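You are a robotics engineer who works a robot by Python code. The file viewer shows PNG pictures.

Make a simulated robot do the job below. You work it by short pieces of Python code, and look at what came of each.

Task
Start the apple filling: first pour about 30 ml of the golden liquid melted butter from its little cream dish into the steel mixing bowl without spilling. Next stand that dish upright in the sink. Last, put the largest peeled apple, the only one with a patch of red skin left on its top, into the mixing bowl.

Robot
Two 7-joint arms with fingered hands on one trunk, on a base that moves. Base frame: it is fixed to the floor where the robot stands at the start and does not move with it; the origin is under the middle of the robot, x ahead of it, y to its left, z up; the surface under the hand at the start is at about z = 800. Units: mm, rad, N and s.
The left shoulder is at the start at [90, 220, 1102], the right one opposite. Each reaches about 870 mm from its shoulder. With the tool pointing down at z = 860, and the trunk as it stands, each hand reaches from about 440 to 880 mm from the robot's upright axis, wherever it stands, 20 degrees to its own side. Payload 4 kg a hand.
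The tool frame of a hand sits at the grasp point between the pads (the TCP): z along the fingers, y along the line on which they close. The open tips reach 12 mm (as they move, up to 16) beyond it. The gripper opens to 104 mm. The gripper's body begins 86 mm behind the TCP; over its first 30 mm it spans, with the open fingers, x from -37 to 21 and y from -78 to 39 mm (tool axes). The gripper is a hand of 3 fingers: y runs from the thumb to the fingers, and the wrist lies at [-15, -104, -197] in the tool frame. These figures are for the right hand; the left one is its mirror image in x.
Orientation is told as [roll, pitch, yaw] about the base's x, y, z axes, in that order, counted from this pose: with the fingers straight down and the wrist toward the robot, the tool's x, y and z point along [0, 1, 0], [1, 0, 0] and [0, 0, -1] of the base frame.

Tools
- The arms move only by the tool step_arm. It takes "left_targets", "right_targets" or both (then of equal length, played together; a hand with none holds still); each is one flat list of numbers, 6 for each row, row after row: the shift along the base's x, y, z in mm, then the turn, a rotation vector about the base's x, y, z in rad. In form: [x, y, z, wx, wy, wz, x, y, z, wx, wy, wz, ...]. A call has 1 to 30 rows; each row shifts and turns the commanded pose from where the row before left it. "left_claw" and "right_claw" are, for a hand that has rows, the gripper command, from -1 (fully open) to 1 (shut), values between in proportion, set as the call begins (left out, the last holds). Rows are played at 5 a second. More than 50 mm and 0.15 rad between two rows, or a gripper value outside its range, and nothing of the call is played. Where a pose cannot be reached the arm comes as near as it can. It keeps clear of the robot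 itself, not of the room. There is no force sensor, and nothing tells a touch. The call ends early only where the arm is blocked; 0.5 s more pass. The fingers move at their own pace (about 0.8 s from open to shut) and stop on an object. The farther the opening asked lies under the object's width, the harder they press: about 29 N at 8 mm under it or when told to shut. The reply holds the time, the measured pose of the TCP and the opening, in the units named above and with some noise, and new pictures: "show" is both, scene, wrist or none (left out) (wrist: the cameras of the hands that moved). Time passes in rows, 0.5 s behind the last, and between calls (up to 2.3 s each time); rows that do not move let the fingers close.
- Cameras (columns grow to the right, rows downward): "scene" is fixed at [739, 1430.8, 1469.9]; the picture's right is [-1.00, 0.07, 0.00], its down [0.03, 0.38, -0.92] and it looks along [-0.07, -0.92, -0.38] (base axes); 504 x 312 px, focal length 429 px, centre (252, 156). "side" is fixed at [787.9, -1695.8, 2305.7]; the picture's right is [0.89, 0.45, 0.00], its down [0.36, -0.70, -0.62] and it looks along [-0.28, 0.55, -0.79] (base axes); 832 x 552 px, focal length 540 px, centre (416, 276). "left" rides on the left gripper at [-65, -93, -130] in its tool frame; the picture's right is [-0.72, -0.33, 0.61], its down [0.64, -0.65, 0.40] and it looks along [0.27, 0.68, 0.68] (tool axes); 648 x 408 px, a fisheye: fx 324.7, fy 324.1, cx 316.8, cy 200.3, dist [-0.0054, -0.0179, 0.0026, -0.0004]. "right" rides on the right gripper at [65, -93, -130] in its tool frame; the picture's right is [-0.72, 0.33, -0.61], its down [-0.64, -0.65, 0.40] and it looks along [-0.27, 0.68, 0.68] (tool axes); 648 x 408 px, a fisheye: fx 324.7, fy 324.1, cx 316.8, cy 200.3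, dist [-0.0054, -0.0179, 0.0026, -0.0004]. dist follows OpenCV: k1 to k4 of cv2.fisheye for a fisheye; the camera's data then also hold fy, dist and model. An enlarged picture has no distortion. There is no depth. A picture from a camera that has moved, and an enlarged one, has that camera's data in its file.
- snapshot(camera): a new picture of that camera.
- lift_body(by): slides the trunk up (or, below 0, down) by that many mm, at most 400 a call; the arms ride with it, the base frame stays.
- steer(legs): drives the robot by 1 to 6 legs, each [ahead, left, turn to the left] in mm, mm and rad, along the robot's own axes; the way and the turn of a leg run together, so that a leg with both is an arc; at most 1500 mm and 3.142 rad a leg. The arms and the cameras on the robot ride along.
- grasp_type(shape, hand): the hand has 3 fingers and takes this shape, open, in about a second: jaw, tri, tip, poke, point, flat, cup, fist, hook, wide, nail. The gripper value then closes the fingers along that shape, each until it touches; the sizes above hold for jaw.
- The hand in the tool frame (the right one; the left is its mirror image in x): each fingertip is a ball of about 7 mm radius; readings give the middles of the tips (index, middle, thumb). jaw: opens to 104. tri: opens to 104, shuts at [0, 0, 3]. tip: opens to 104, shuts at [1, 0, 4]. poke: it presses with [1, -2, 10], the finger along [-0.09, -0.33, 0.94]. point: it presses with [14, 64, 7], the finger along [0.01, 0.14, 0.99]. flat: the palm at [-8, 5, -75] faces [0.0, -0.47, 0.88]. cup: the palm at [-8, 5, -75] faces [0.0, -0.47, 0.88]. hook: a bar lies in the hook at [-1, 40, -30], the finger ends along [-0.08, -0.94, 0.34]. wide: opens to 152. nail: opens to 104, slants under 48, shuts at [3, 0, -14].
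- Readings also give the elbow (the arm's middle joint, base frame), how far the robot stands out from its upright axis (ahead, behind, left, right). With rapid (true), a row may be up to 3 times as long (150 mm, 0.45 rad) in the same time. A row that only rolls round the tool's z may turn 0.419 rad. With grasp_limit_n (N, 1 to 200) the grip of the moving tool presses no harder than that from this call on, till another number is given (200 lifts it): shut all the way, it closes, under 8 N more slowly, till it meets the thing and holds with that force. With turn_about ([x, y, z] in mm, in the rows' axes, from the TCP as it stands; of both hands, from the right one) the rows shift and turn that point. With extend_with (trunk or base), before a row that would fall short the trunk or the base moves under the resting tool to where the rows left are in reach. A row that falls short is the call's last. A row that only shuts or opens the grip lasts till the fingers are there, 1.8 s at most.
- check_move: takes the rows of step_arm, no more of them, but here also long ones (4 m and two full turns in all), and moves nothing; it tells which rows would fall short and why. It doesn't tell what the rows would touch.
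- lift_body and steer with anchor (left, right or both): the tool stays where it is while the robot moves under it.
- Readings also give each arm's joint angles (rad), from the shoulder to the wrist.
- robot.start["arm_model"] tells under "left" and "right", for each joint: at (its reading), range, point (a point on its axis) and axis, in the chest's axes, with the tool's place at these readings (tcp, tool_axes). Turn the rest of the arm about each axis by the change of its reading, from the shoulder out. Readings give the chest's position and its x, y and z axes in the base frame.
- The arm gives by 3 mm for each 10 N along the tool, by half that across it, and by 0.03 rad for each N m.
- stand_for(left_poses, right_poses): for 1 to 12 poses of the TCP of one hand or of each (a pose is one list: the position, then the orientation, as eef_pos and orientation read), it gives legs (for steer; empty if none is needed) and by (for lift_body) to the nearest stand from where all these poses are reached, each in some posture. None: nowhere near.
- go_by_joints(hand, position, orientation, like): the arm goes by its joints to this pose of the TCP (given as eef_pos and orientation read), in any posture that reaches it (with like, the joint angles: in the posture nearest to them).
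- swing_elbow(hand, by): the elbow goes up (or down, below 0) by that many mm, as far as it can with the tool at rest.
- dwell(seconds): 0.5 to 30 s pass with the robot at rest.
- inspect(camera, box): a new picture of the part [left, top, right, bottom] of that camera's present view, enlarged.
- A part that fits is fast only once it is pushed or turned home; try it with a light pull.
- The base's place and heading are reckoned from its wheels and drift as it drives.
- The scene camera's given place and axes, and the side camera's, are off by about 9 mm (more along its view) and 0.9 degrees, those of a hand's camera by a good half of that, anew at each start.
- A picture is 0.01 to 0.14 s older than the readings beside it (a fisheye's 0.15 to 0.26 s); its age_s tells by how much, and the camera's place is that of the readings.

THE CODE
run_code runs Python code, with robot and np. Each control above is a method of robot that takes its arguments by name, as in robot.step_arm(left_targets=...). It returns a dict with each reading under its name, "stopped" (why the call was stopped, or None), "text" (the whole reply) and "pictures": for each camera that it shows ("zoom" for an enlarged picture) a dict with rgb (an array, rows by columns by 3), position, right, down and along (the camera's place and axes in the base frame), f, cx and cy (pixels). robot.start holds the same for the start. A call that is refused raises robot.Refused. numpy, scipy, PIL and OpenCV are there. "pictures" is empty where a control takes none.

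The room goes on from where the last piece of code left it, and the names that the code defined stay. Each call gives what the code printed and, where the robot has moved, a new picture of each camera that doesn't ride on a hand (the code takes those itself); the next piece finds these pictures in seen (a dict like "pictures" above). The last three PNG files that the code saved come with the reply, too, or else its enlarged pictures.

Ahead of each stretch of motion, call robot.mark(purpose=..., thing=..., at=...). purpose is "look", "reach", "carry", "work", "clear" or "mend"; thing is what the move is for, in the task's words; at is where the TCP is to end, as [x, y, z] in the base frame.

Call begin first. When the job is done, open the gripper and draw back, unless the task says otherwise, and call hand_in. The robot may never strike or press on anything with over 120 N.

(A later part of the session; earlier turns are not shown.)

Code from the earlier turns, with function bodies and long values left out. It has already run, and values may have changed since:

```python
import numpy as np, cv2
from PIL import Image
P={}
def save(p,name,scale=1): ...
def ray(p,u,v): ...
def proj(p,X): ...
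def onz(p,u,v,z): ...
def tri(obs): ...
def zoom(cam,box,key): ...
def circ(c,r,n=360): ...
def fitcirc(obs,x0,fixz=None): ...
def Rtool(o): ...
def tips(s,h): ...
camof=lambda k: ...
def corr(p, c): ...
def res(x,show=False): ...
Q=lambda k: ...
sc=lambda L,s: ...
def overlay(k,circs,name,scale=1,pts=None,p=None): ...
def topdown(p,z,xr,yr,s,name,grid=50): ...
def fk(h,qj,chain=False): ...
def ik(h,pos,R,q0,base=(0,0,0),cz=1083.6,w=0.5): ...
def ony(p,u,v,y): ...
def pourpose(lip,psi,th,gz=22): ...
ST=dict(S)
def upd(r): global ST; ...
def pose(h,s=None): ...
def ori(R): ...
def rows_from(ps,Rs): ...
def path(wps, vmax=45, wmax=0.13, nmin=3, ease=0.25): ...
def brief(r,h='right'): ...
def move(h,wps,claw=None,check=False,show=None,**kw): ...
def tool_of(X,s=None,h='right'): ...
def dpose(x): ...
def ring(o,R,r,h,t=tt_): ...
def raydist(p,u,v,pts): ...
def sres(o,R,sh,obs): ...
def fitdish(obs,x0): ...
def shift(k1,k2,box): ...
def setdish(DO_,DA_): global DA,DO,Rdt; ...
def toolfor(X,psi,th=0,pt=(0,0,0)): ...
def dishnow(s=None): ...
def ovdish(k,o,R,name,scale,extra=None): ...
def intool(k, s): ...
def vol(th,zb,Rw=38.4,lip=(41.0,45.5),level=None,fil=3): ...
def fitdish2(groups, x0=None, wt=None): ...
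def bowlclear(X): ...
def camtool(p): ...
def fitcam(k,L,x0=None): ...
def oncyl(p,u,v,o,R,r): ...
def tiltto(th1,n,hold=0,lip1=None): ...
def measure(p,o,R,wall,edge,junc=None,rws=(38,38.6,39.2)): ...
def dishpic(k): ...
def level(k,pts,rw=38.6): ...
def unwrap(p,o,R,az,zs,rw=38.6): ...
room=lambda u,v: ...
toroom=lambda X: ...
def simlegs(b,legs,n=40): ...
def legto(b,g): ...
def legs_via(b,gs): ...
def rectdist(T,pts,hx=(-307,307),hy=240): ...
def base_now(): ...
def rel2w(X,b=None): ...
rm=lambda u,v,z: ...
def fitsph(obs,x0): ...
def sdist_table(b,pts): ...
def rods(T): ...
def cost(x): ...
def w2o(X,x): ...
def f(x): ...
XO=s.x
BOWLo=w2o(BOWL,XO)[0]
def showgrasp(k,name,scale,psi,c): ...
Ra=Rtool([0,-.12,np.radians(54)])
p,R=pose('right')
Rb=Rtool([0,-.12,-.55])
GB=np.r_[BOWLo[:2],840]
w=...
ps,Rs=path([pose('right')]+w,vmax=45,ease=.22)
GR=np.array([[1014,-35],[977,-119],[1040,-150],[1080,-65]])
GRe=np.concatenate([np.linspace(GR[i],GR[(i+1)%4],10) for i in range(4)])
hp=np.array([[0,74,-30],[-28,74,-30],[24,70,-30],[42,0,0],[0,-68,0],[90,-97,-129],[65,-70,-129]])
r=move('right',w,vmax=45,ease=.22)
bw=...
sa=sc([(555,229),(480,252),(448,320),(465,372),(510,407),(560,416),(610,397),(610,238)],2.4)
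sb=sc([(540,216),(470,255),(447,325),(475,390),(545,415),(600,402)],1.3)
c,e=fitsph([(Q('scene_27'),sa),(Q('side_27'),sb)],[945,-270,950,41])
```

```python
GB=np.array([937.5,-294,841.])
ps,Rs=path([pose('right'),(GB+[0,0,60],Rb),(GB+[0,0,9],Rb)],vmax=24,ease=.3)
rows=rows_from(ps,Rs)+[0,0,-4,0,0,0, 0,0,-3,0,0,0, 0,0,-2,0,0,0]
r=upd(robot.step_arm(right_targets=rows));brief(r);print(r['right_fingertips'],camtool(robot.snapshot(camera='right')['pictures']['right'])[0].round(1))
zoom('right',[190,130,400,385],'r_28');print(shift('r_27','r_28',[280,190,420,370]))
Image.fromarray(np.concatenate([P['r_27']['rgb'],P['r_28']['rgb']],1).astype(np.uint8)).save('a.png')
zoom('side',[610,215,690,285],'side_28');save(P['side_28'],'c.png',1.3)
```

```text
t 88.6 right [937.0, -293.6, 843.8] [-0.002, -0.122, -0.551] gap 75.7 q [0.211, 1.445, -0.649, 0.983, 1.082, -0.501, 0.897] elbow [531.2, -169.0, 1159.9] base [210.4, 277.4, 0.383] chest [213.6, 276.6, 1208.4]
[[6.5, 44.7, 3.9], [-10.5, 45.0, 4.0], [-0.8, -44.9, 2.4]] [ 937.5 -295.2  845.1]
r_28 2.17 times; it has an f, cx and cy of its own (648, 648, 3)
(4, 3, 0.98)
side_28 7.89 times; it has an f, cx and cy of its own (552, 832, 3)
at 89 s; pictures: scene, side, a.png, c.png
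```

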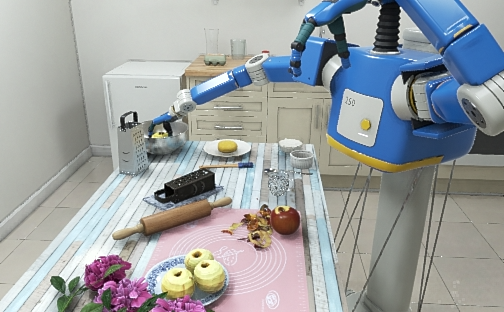

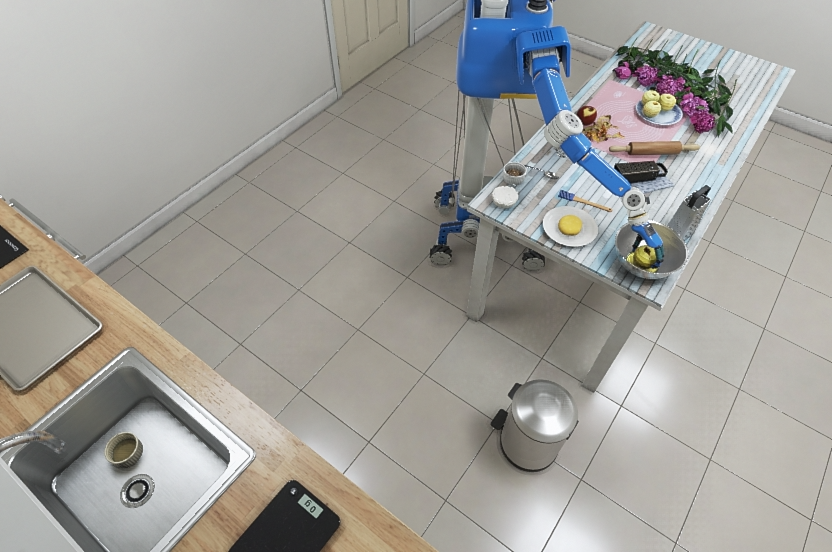

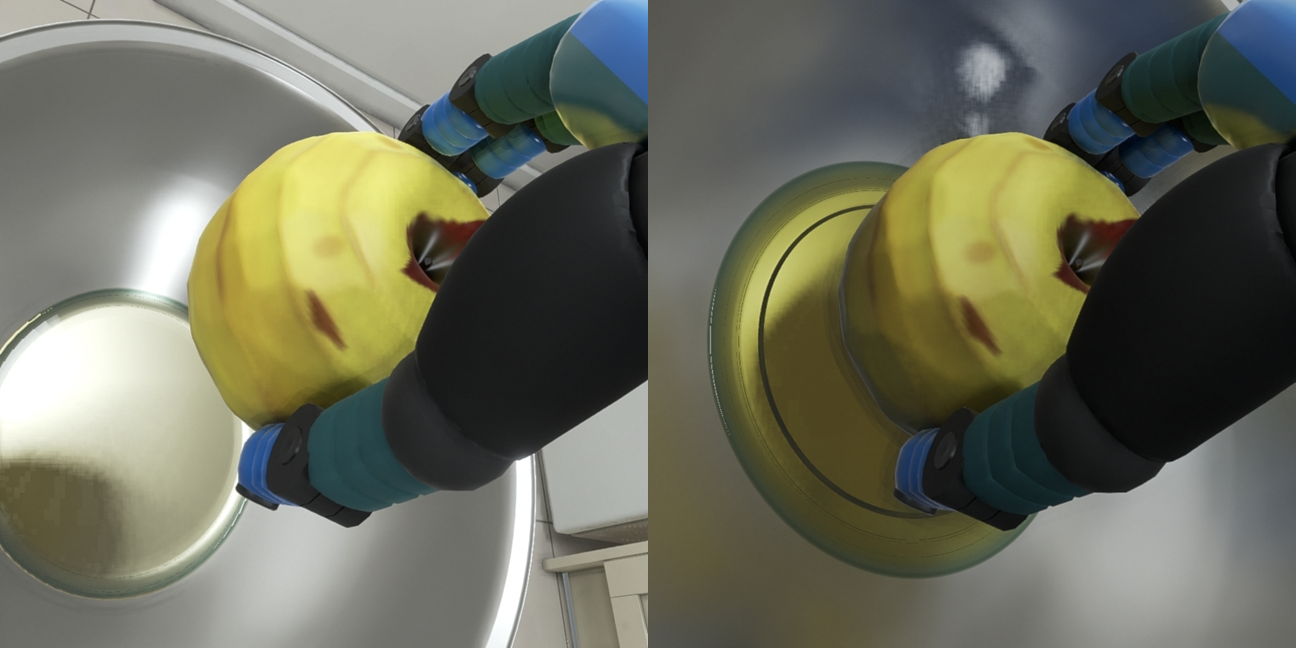

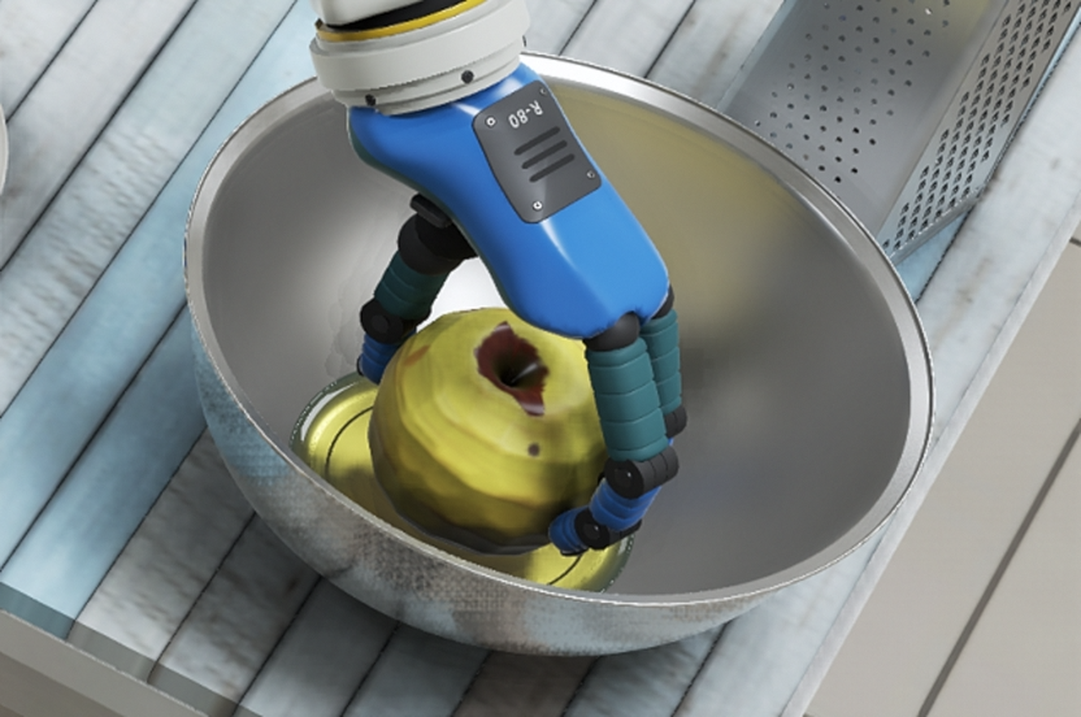

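```python
END=np.array([790,-150,1040.])
robot.mark(purpose='clear',thing='largest peeled apple in the steel mixing bowl',at=[float(x) for x in END])
r=upd(robot.step_arm(right_targets=[0,0,2,0,0,0, 0,0,0,0,0,0],right_claw=-1));brief(r);print(r['right_fingertips'])
zoom('right',[190,130,400,385],'r_29');print(shift('r_28','r_29',[280,190,420,370]));save(P['r_29'],'a.png',1.2)
zoom('side',[610,215,690,285],'side_29');save(P['side_29'],'b.png',1.2)
```

```text
t 89.7 right [938.6, -292.4, 844.0] [-0.002, -0.122, -0.55] gap 96.6 q [0.213, 1.447, -0.648, 0.981, 1.087, -0.503, 0.892] elbow [531.2, -169.0, 1159.9] base [210.4, 277.4, 0.383] chest [213.1, 277.0, 1208.4]
[[6.0, 55.1, 3.6], [-10.6, 59.0, 4.8], [0.0, -58.7, 1.1]]
r_29 2.17 times; it has an f, cx and cy of its own (648, 648, 3)
(-7, 15, 0.96)
side_29 7.89 times; it has an f, cx and cy of its own (552, 832, 3)
at 91 s; pictures: scene, side, a.png, b.png
```

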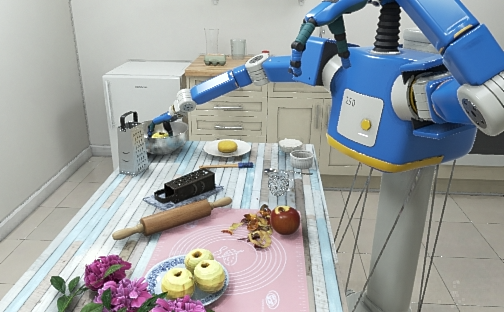

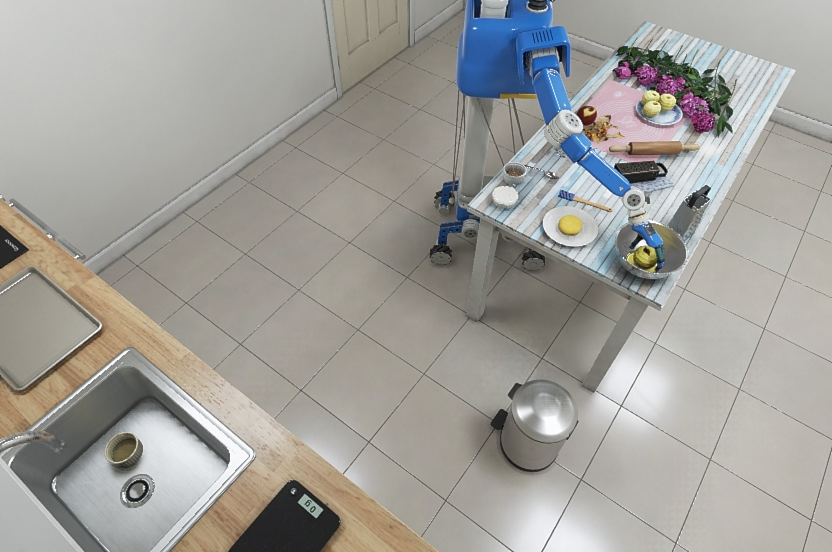

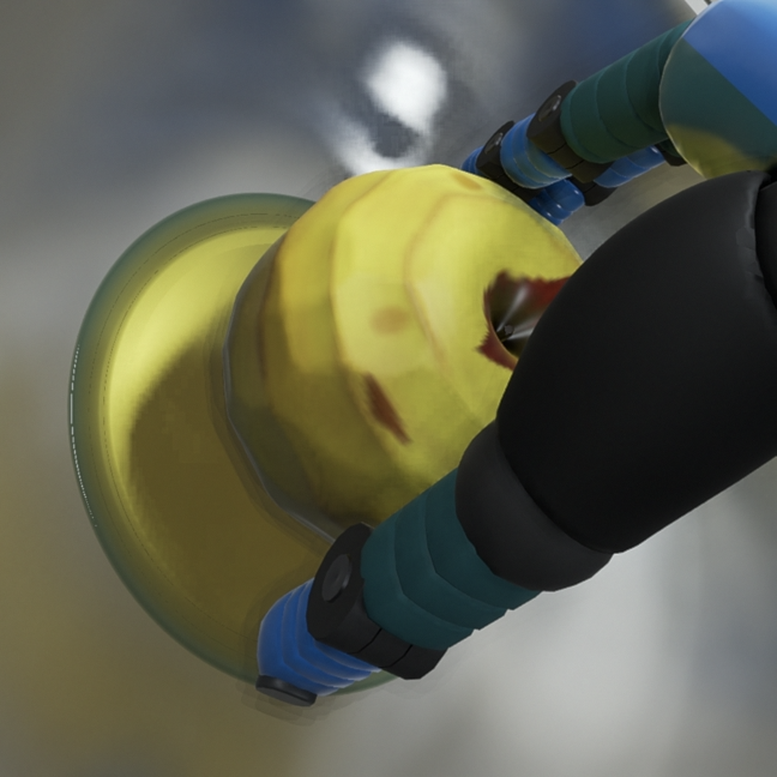

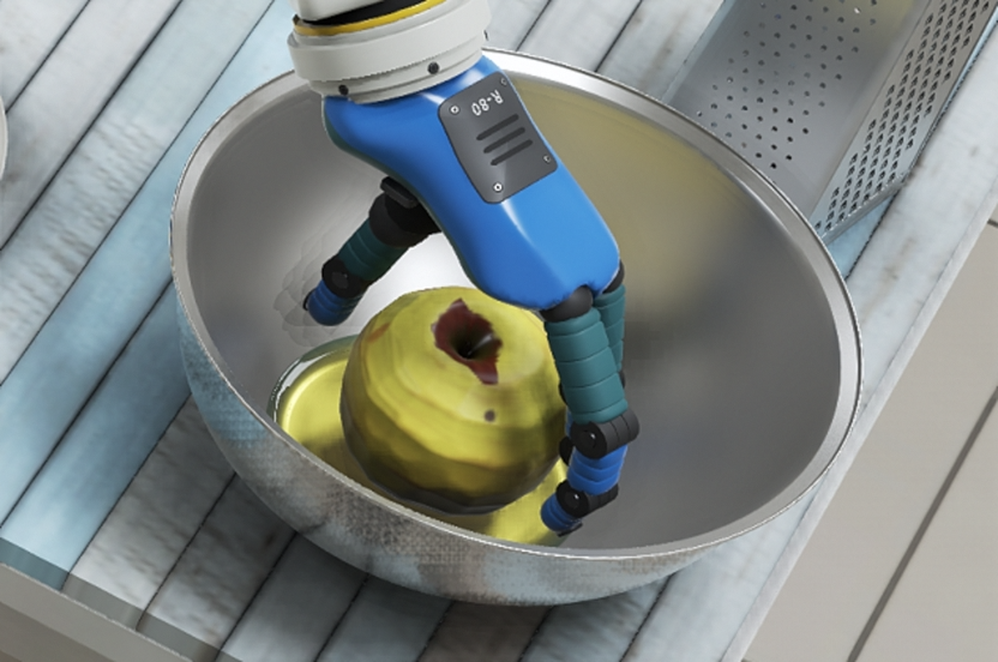

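```python
p,R=pose('right')
r=move('right',[(p-55*R[:,2],R),(p-120*R[:,2]+[-8,5,0],R),(END,Rtool([0,-.05,-.35]))],vmax=40,ease=.3)
r=upd(robot.dwell(seconds=1.0))
zoom('side',[460,110,740,320],'side_end');zoom('side',[80,410,180,520],'side_end2');P['scene_end']=robot.snapshot(camera='scene')['pictures']['scene']
save(P['side_end'],'a.png',1.5);save(P['side_end2'],'b.png',1)
Image.fromarray(np.concatenate([P['scene_0']['rgb'][100:,:350],P['scene_end']['rgb'][100:,:350]],1).astype(np.uint8)).resize((1400,424),Image.LANCZOS).save('c.png')
```

```text
t 96.3 right [788.8, -150.7, 1040.3] [-0.002, -0.048, -0.354] gap 96.7 q [0.281, 2.443, -1.004, 2.056, 1.281, -0.323, 1.325] elbow [425.2, -122.0, 1435.8] base [210.4, 277.4, 0.383] chest [211.2, 277.2, 1207.7]
side_end 2.63 times; it has an f, cx and cy of its own (552, 832, 3)
side_end2 5.02 times; it has an f, cx and cy of its own (552, 832, 3)
at 98 s; pictures: scene, side, a.png, b.png, c.png
```

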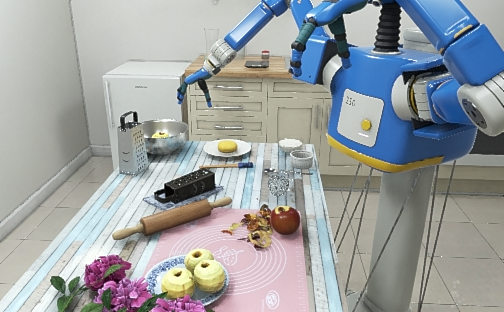

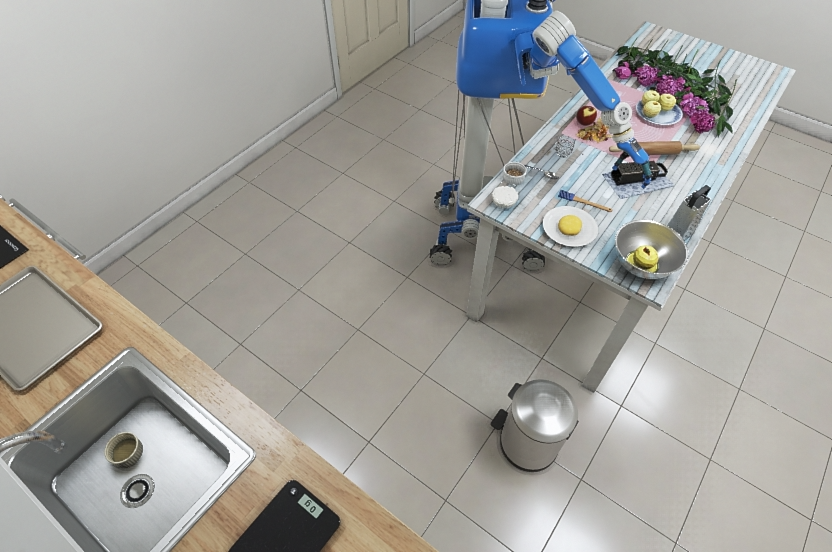

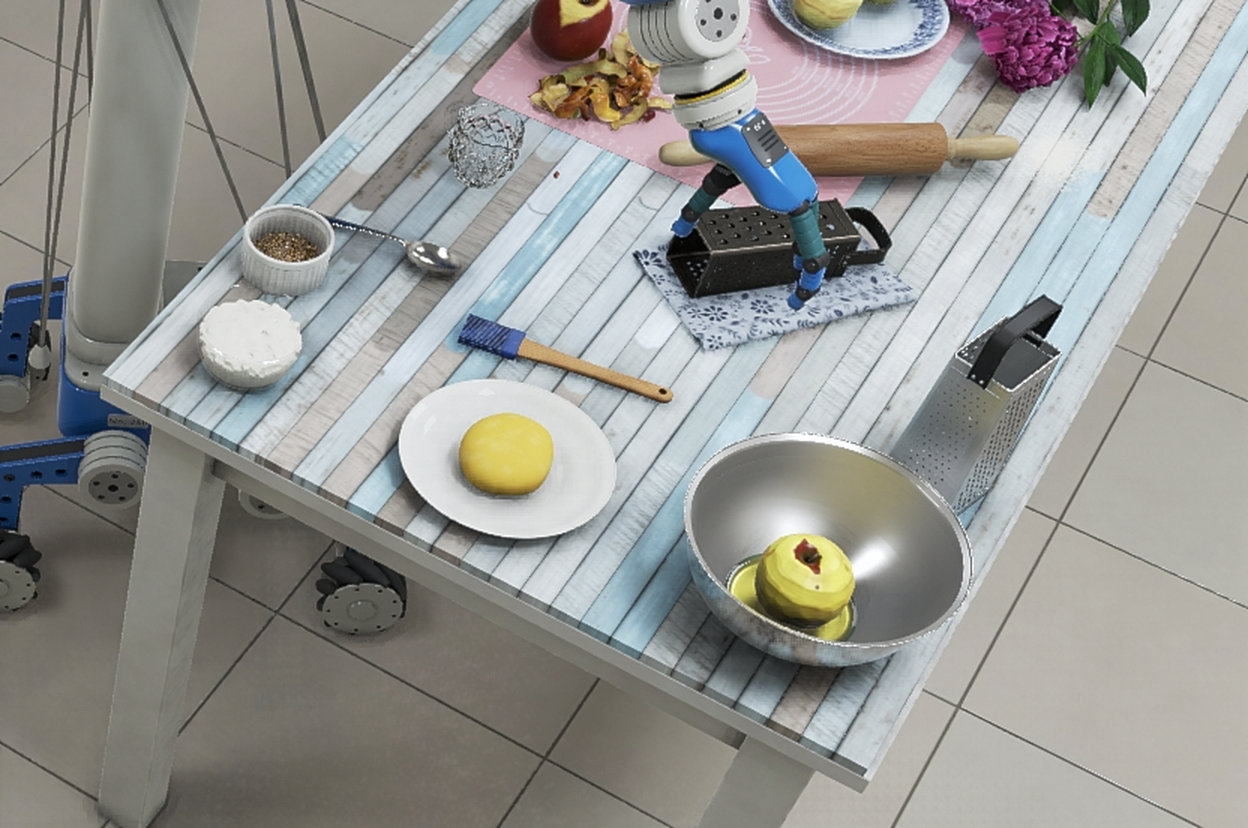

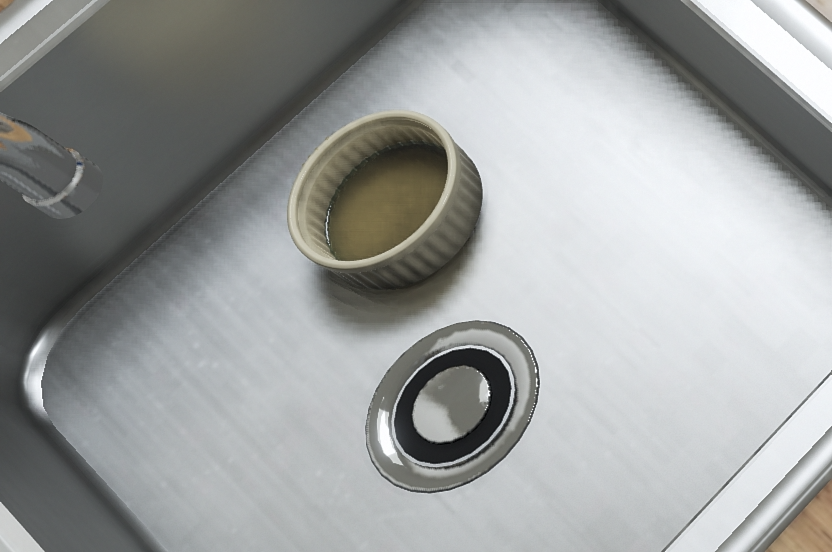

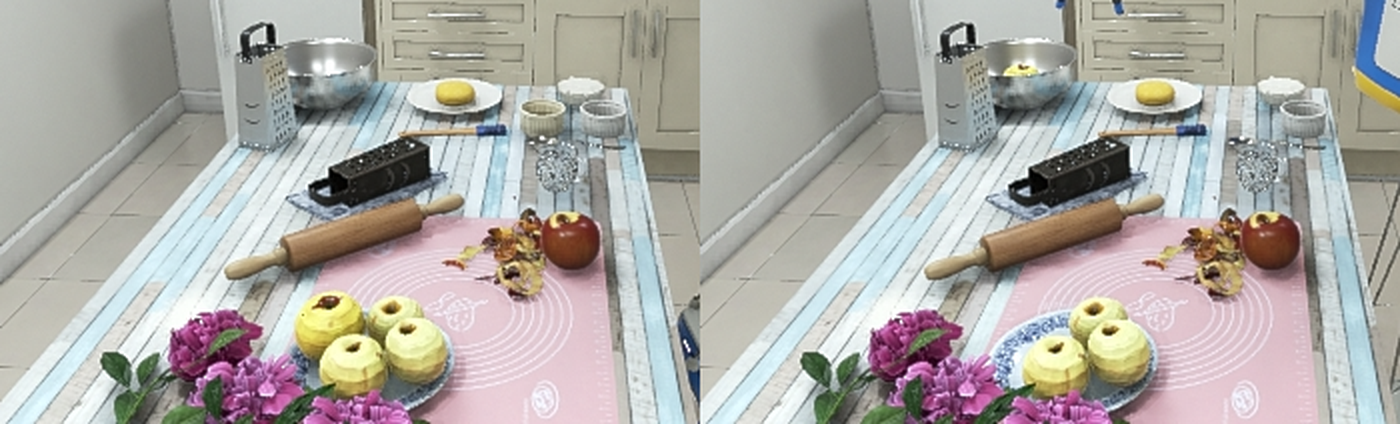

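Request:
hand_in()

```text
Handed in.
```

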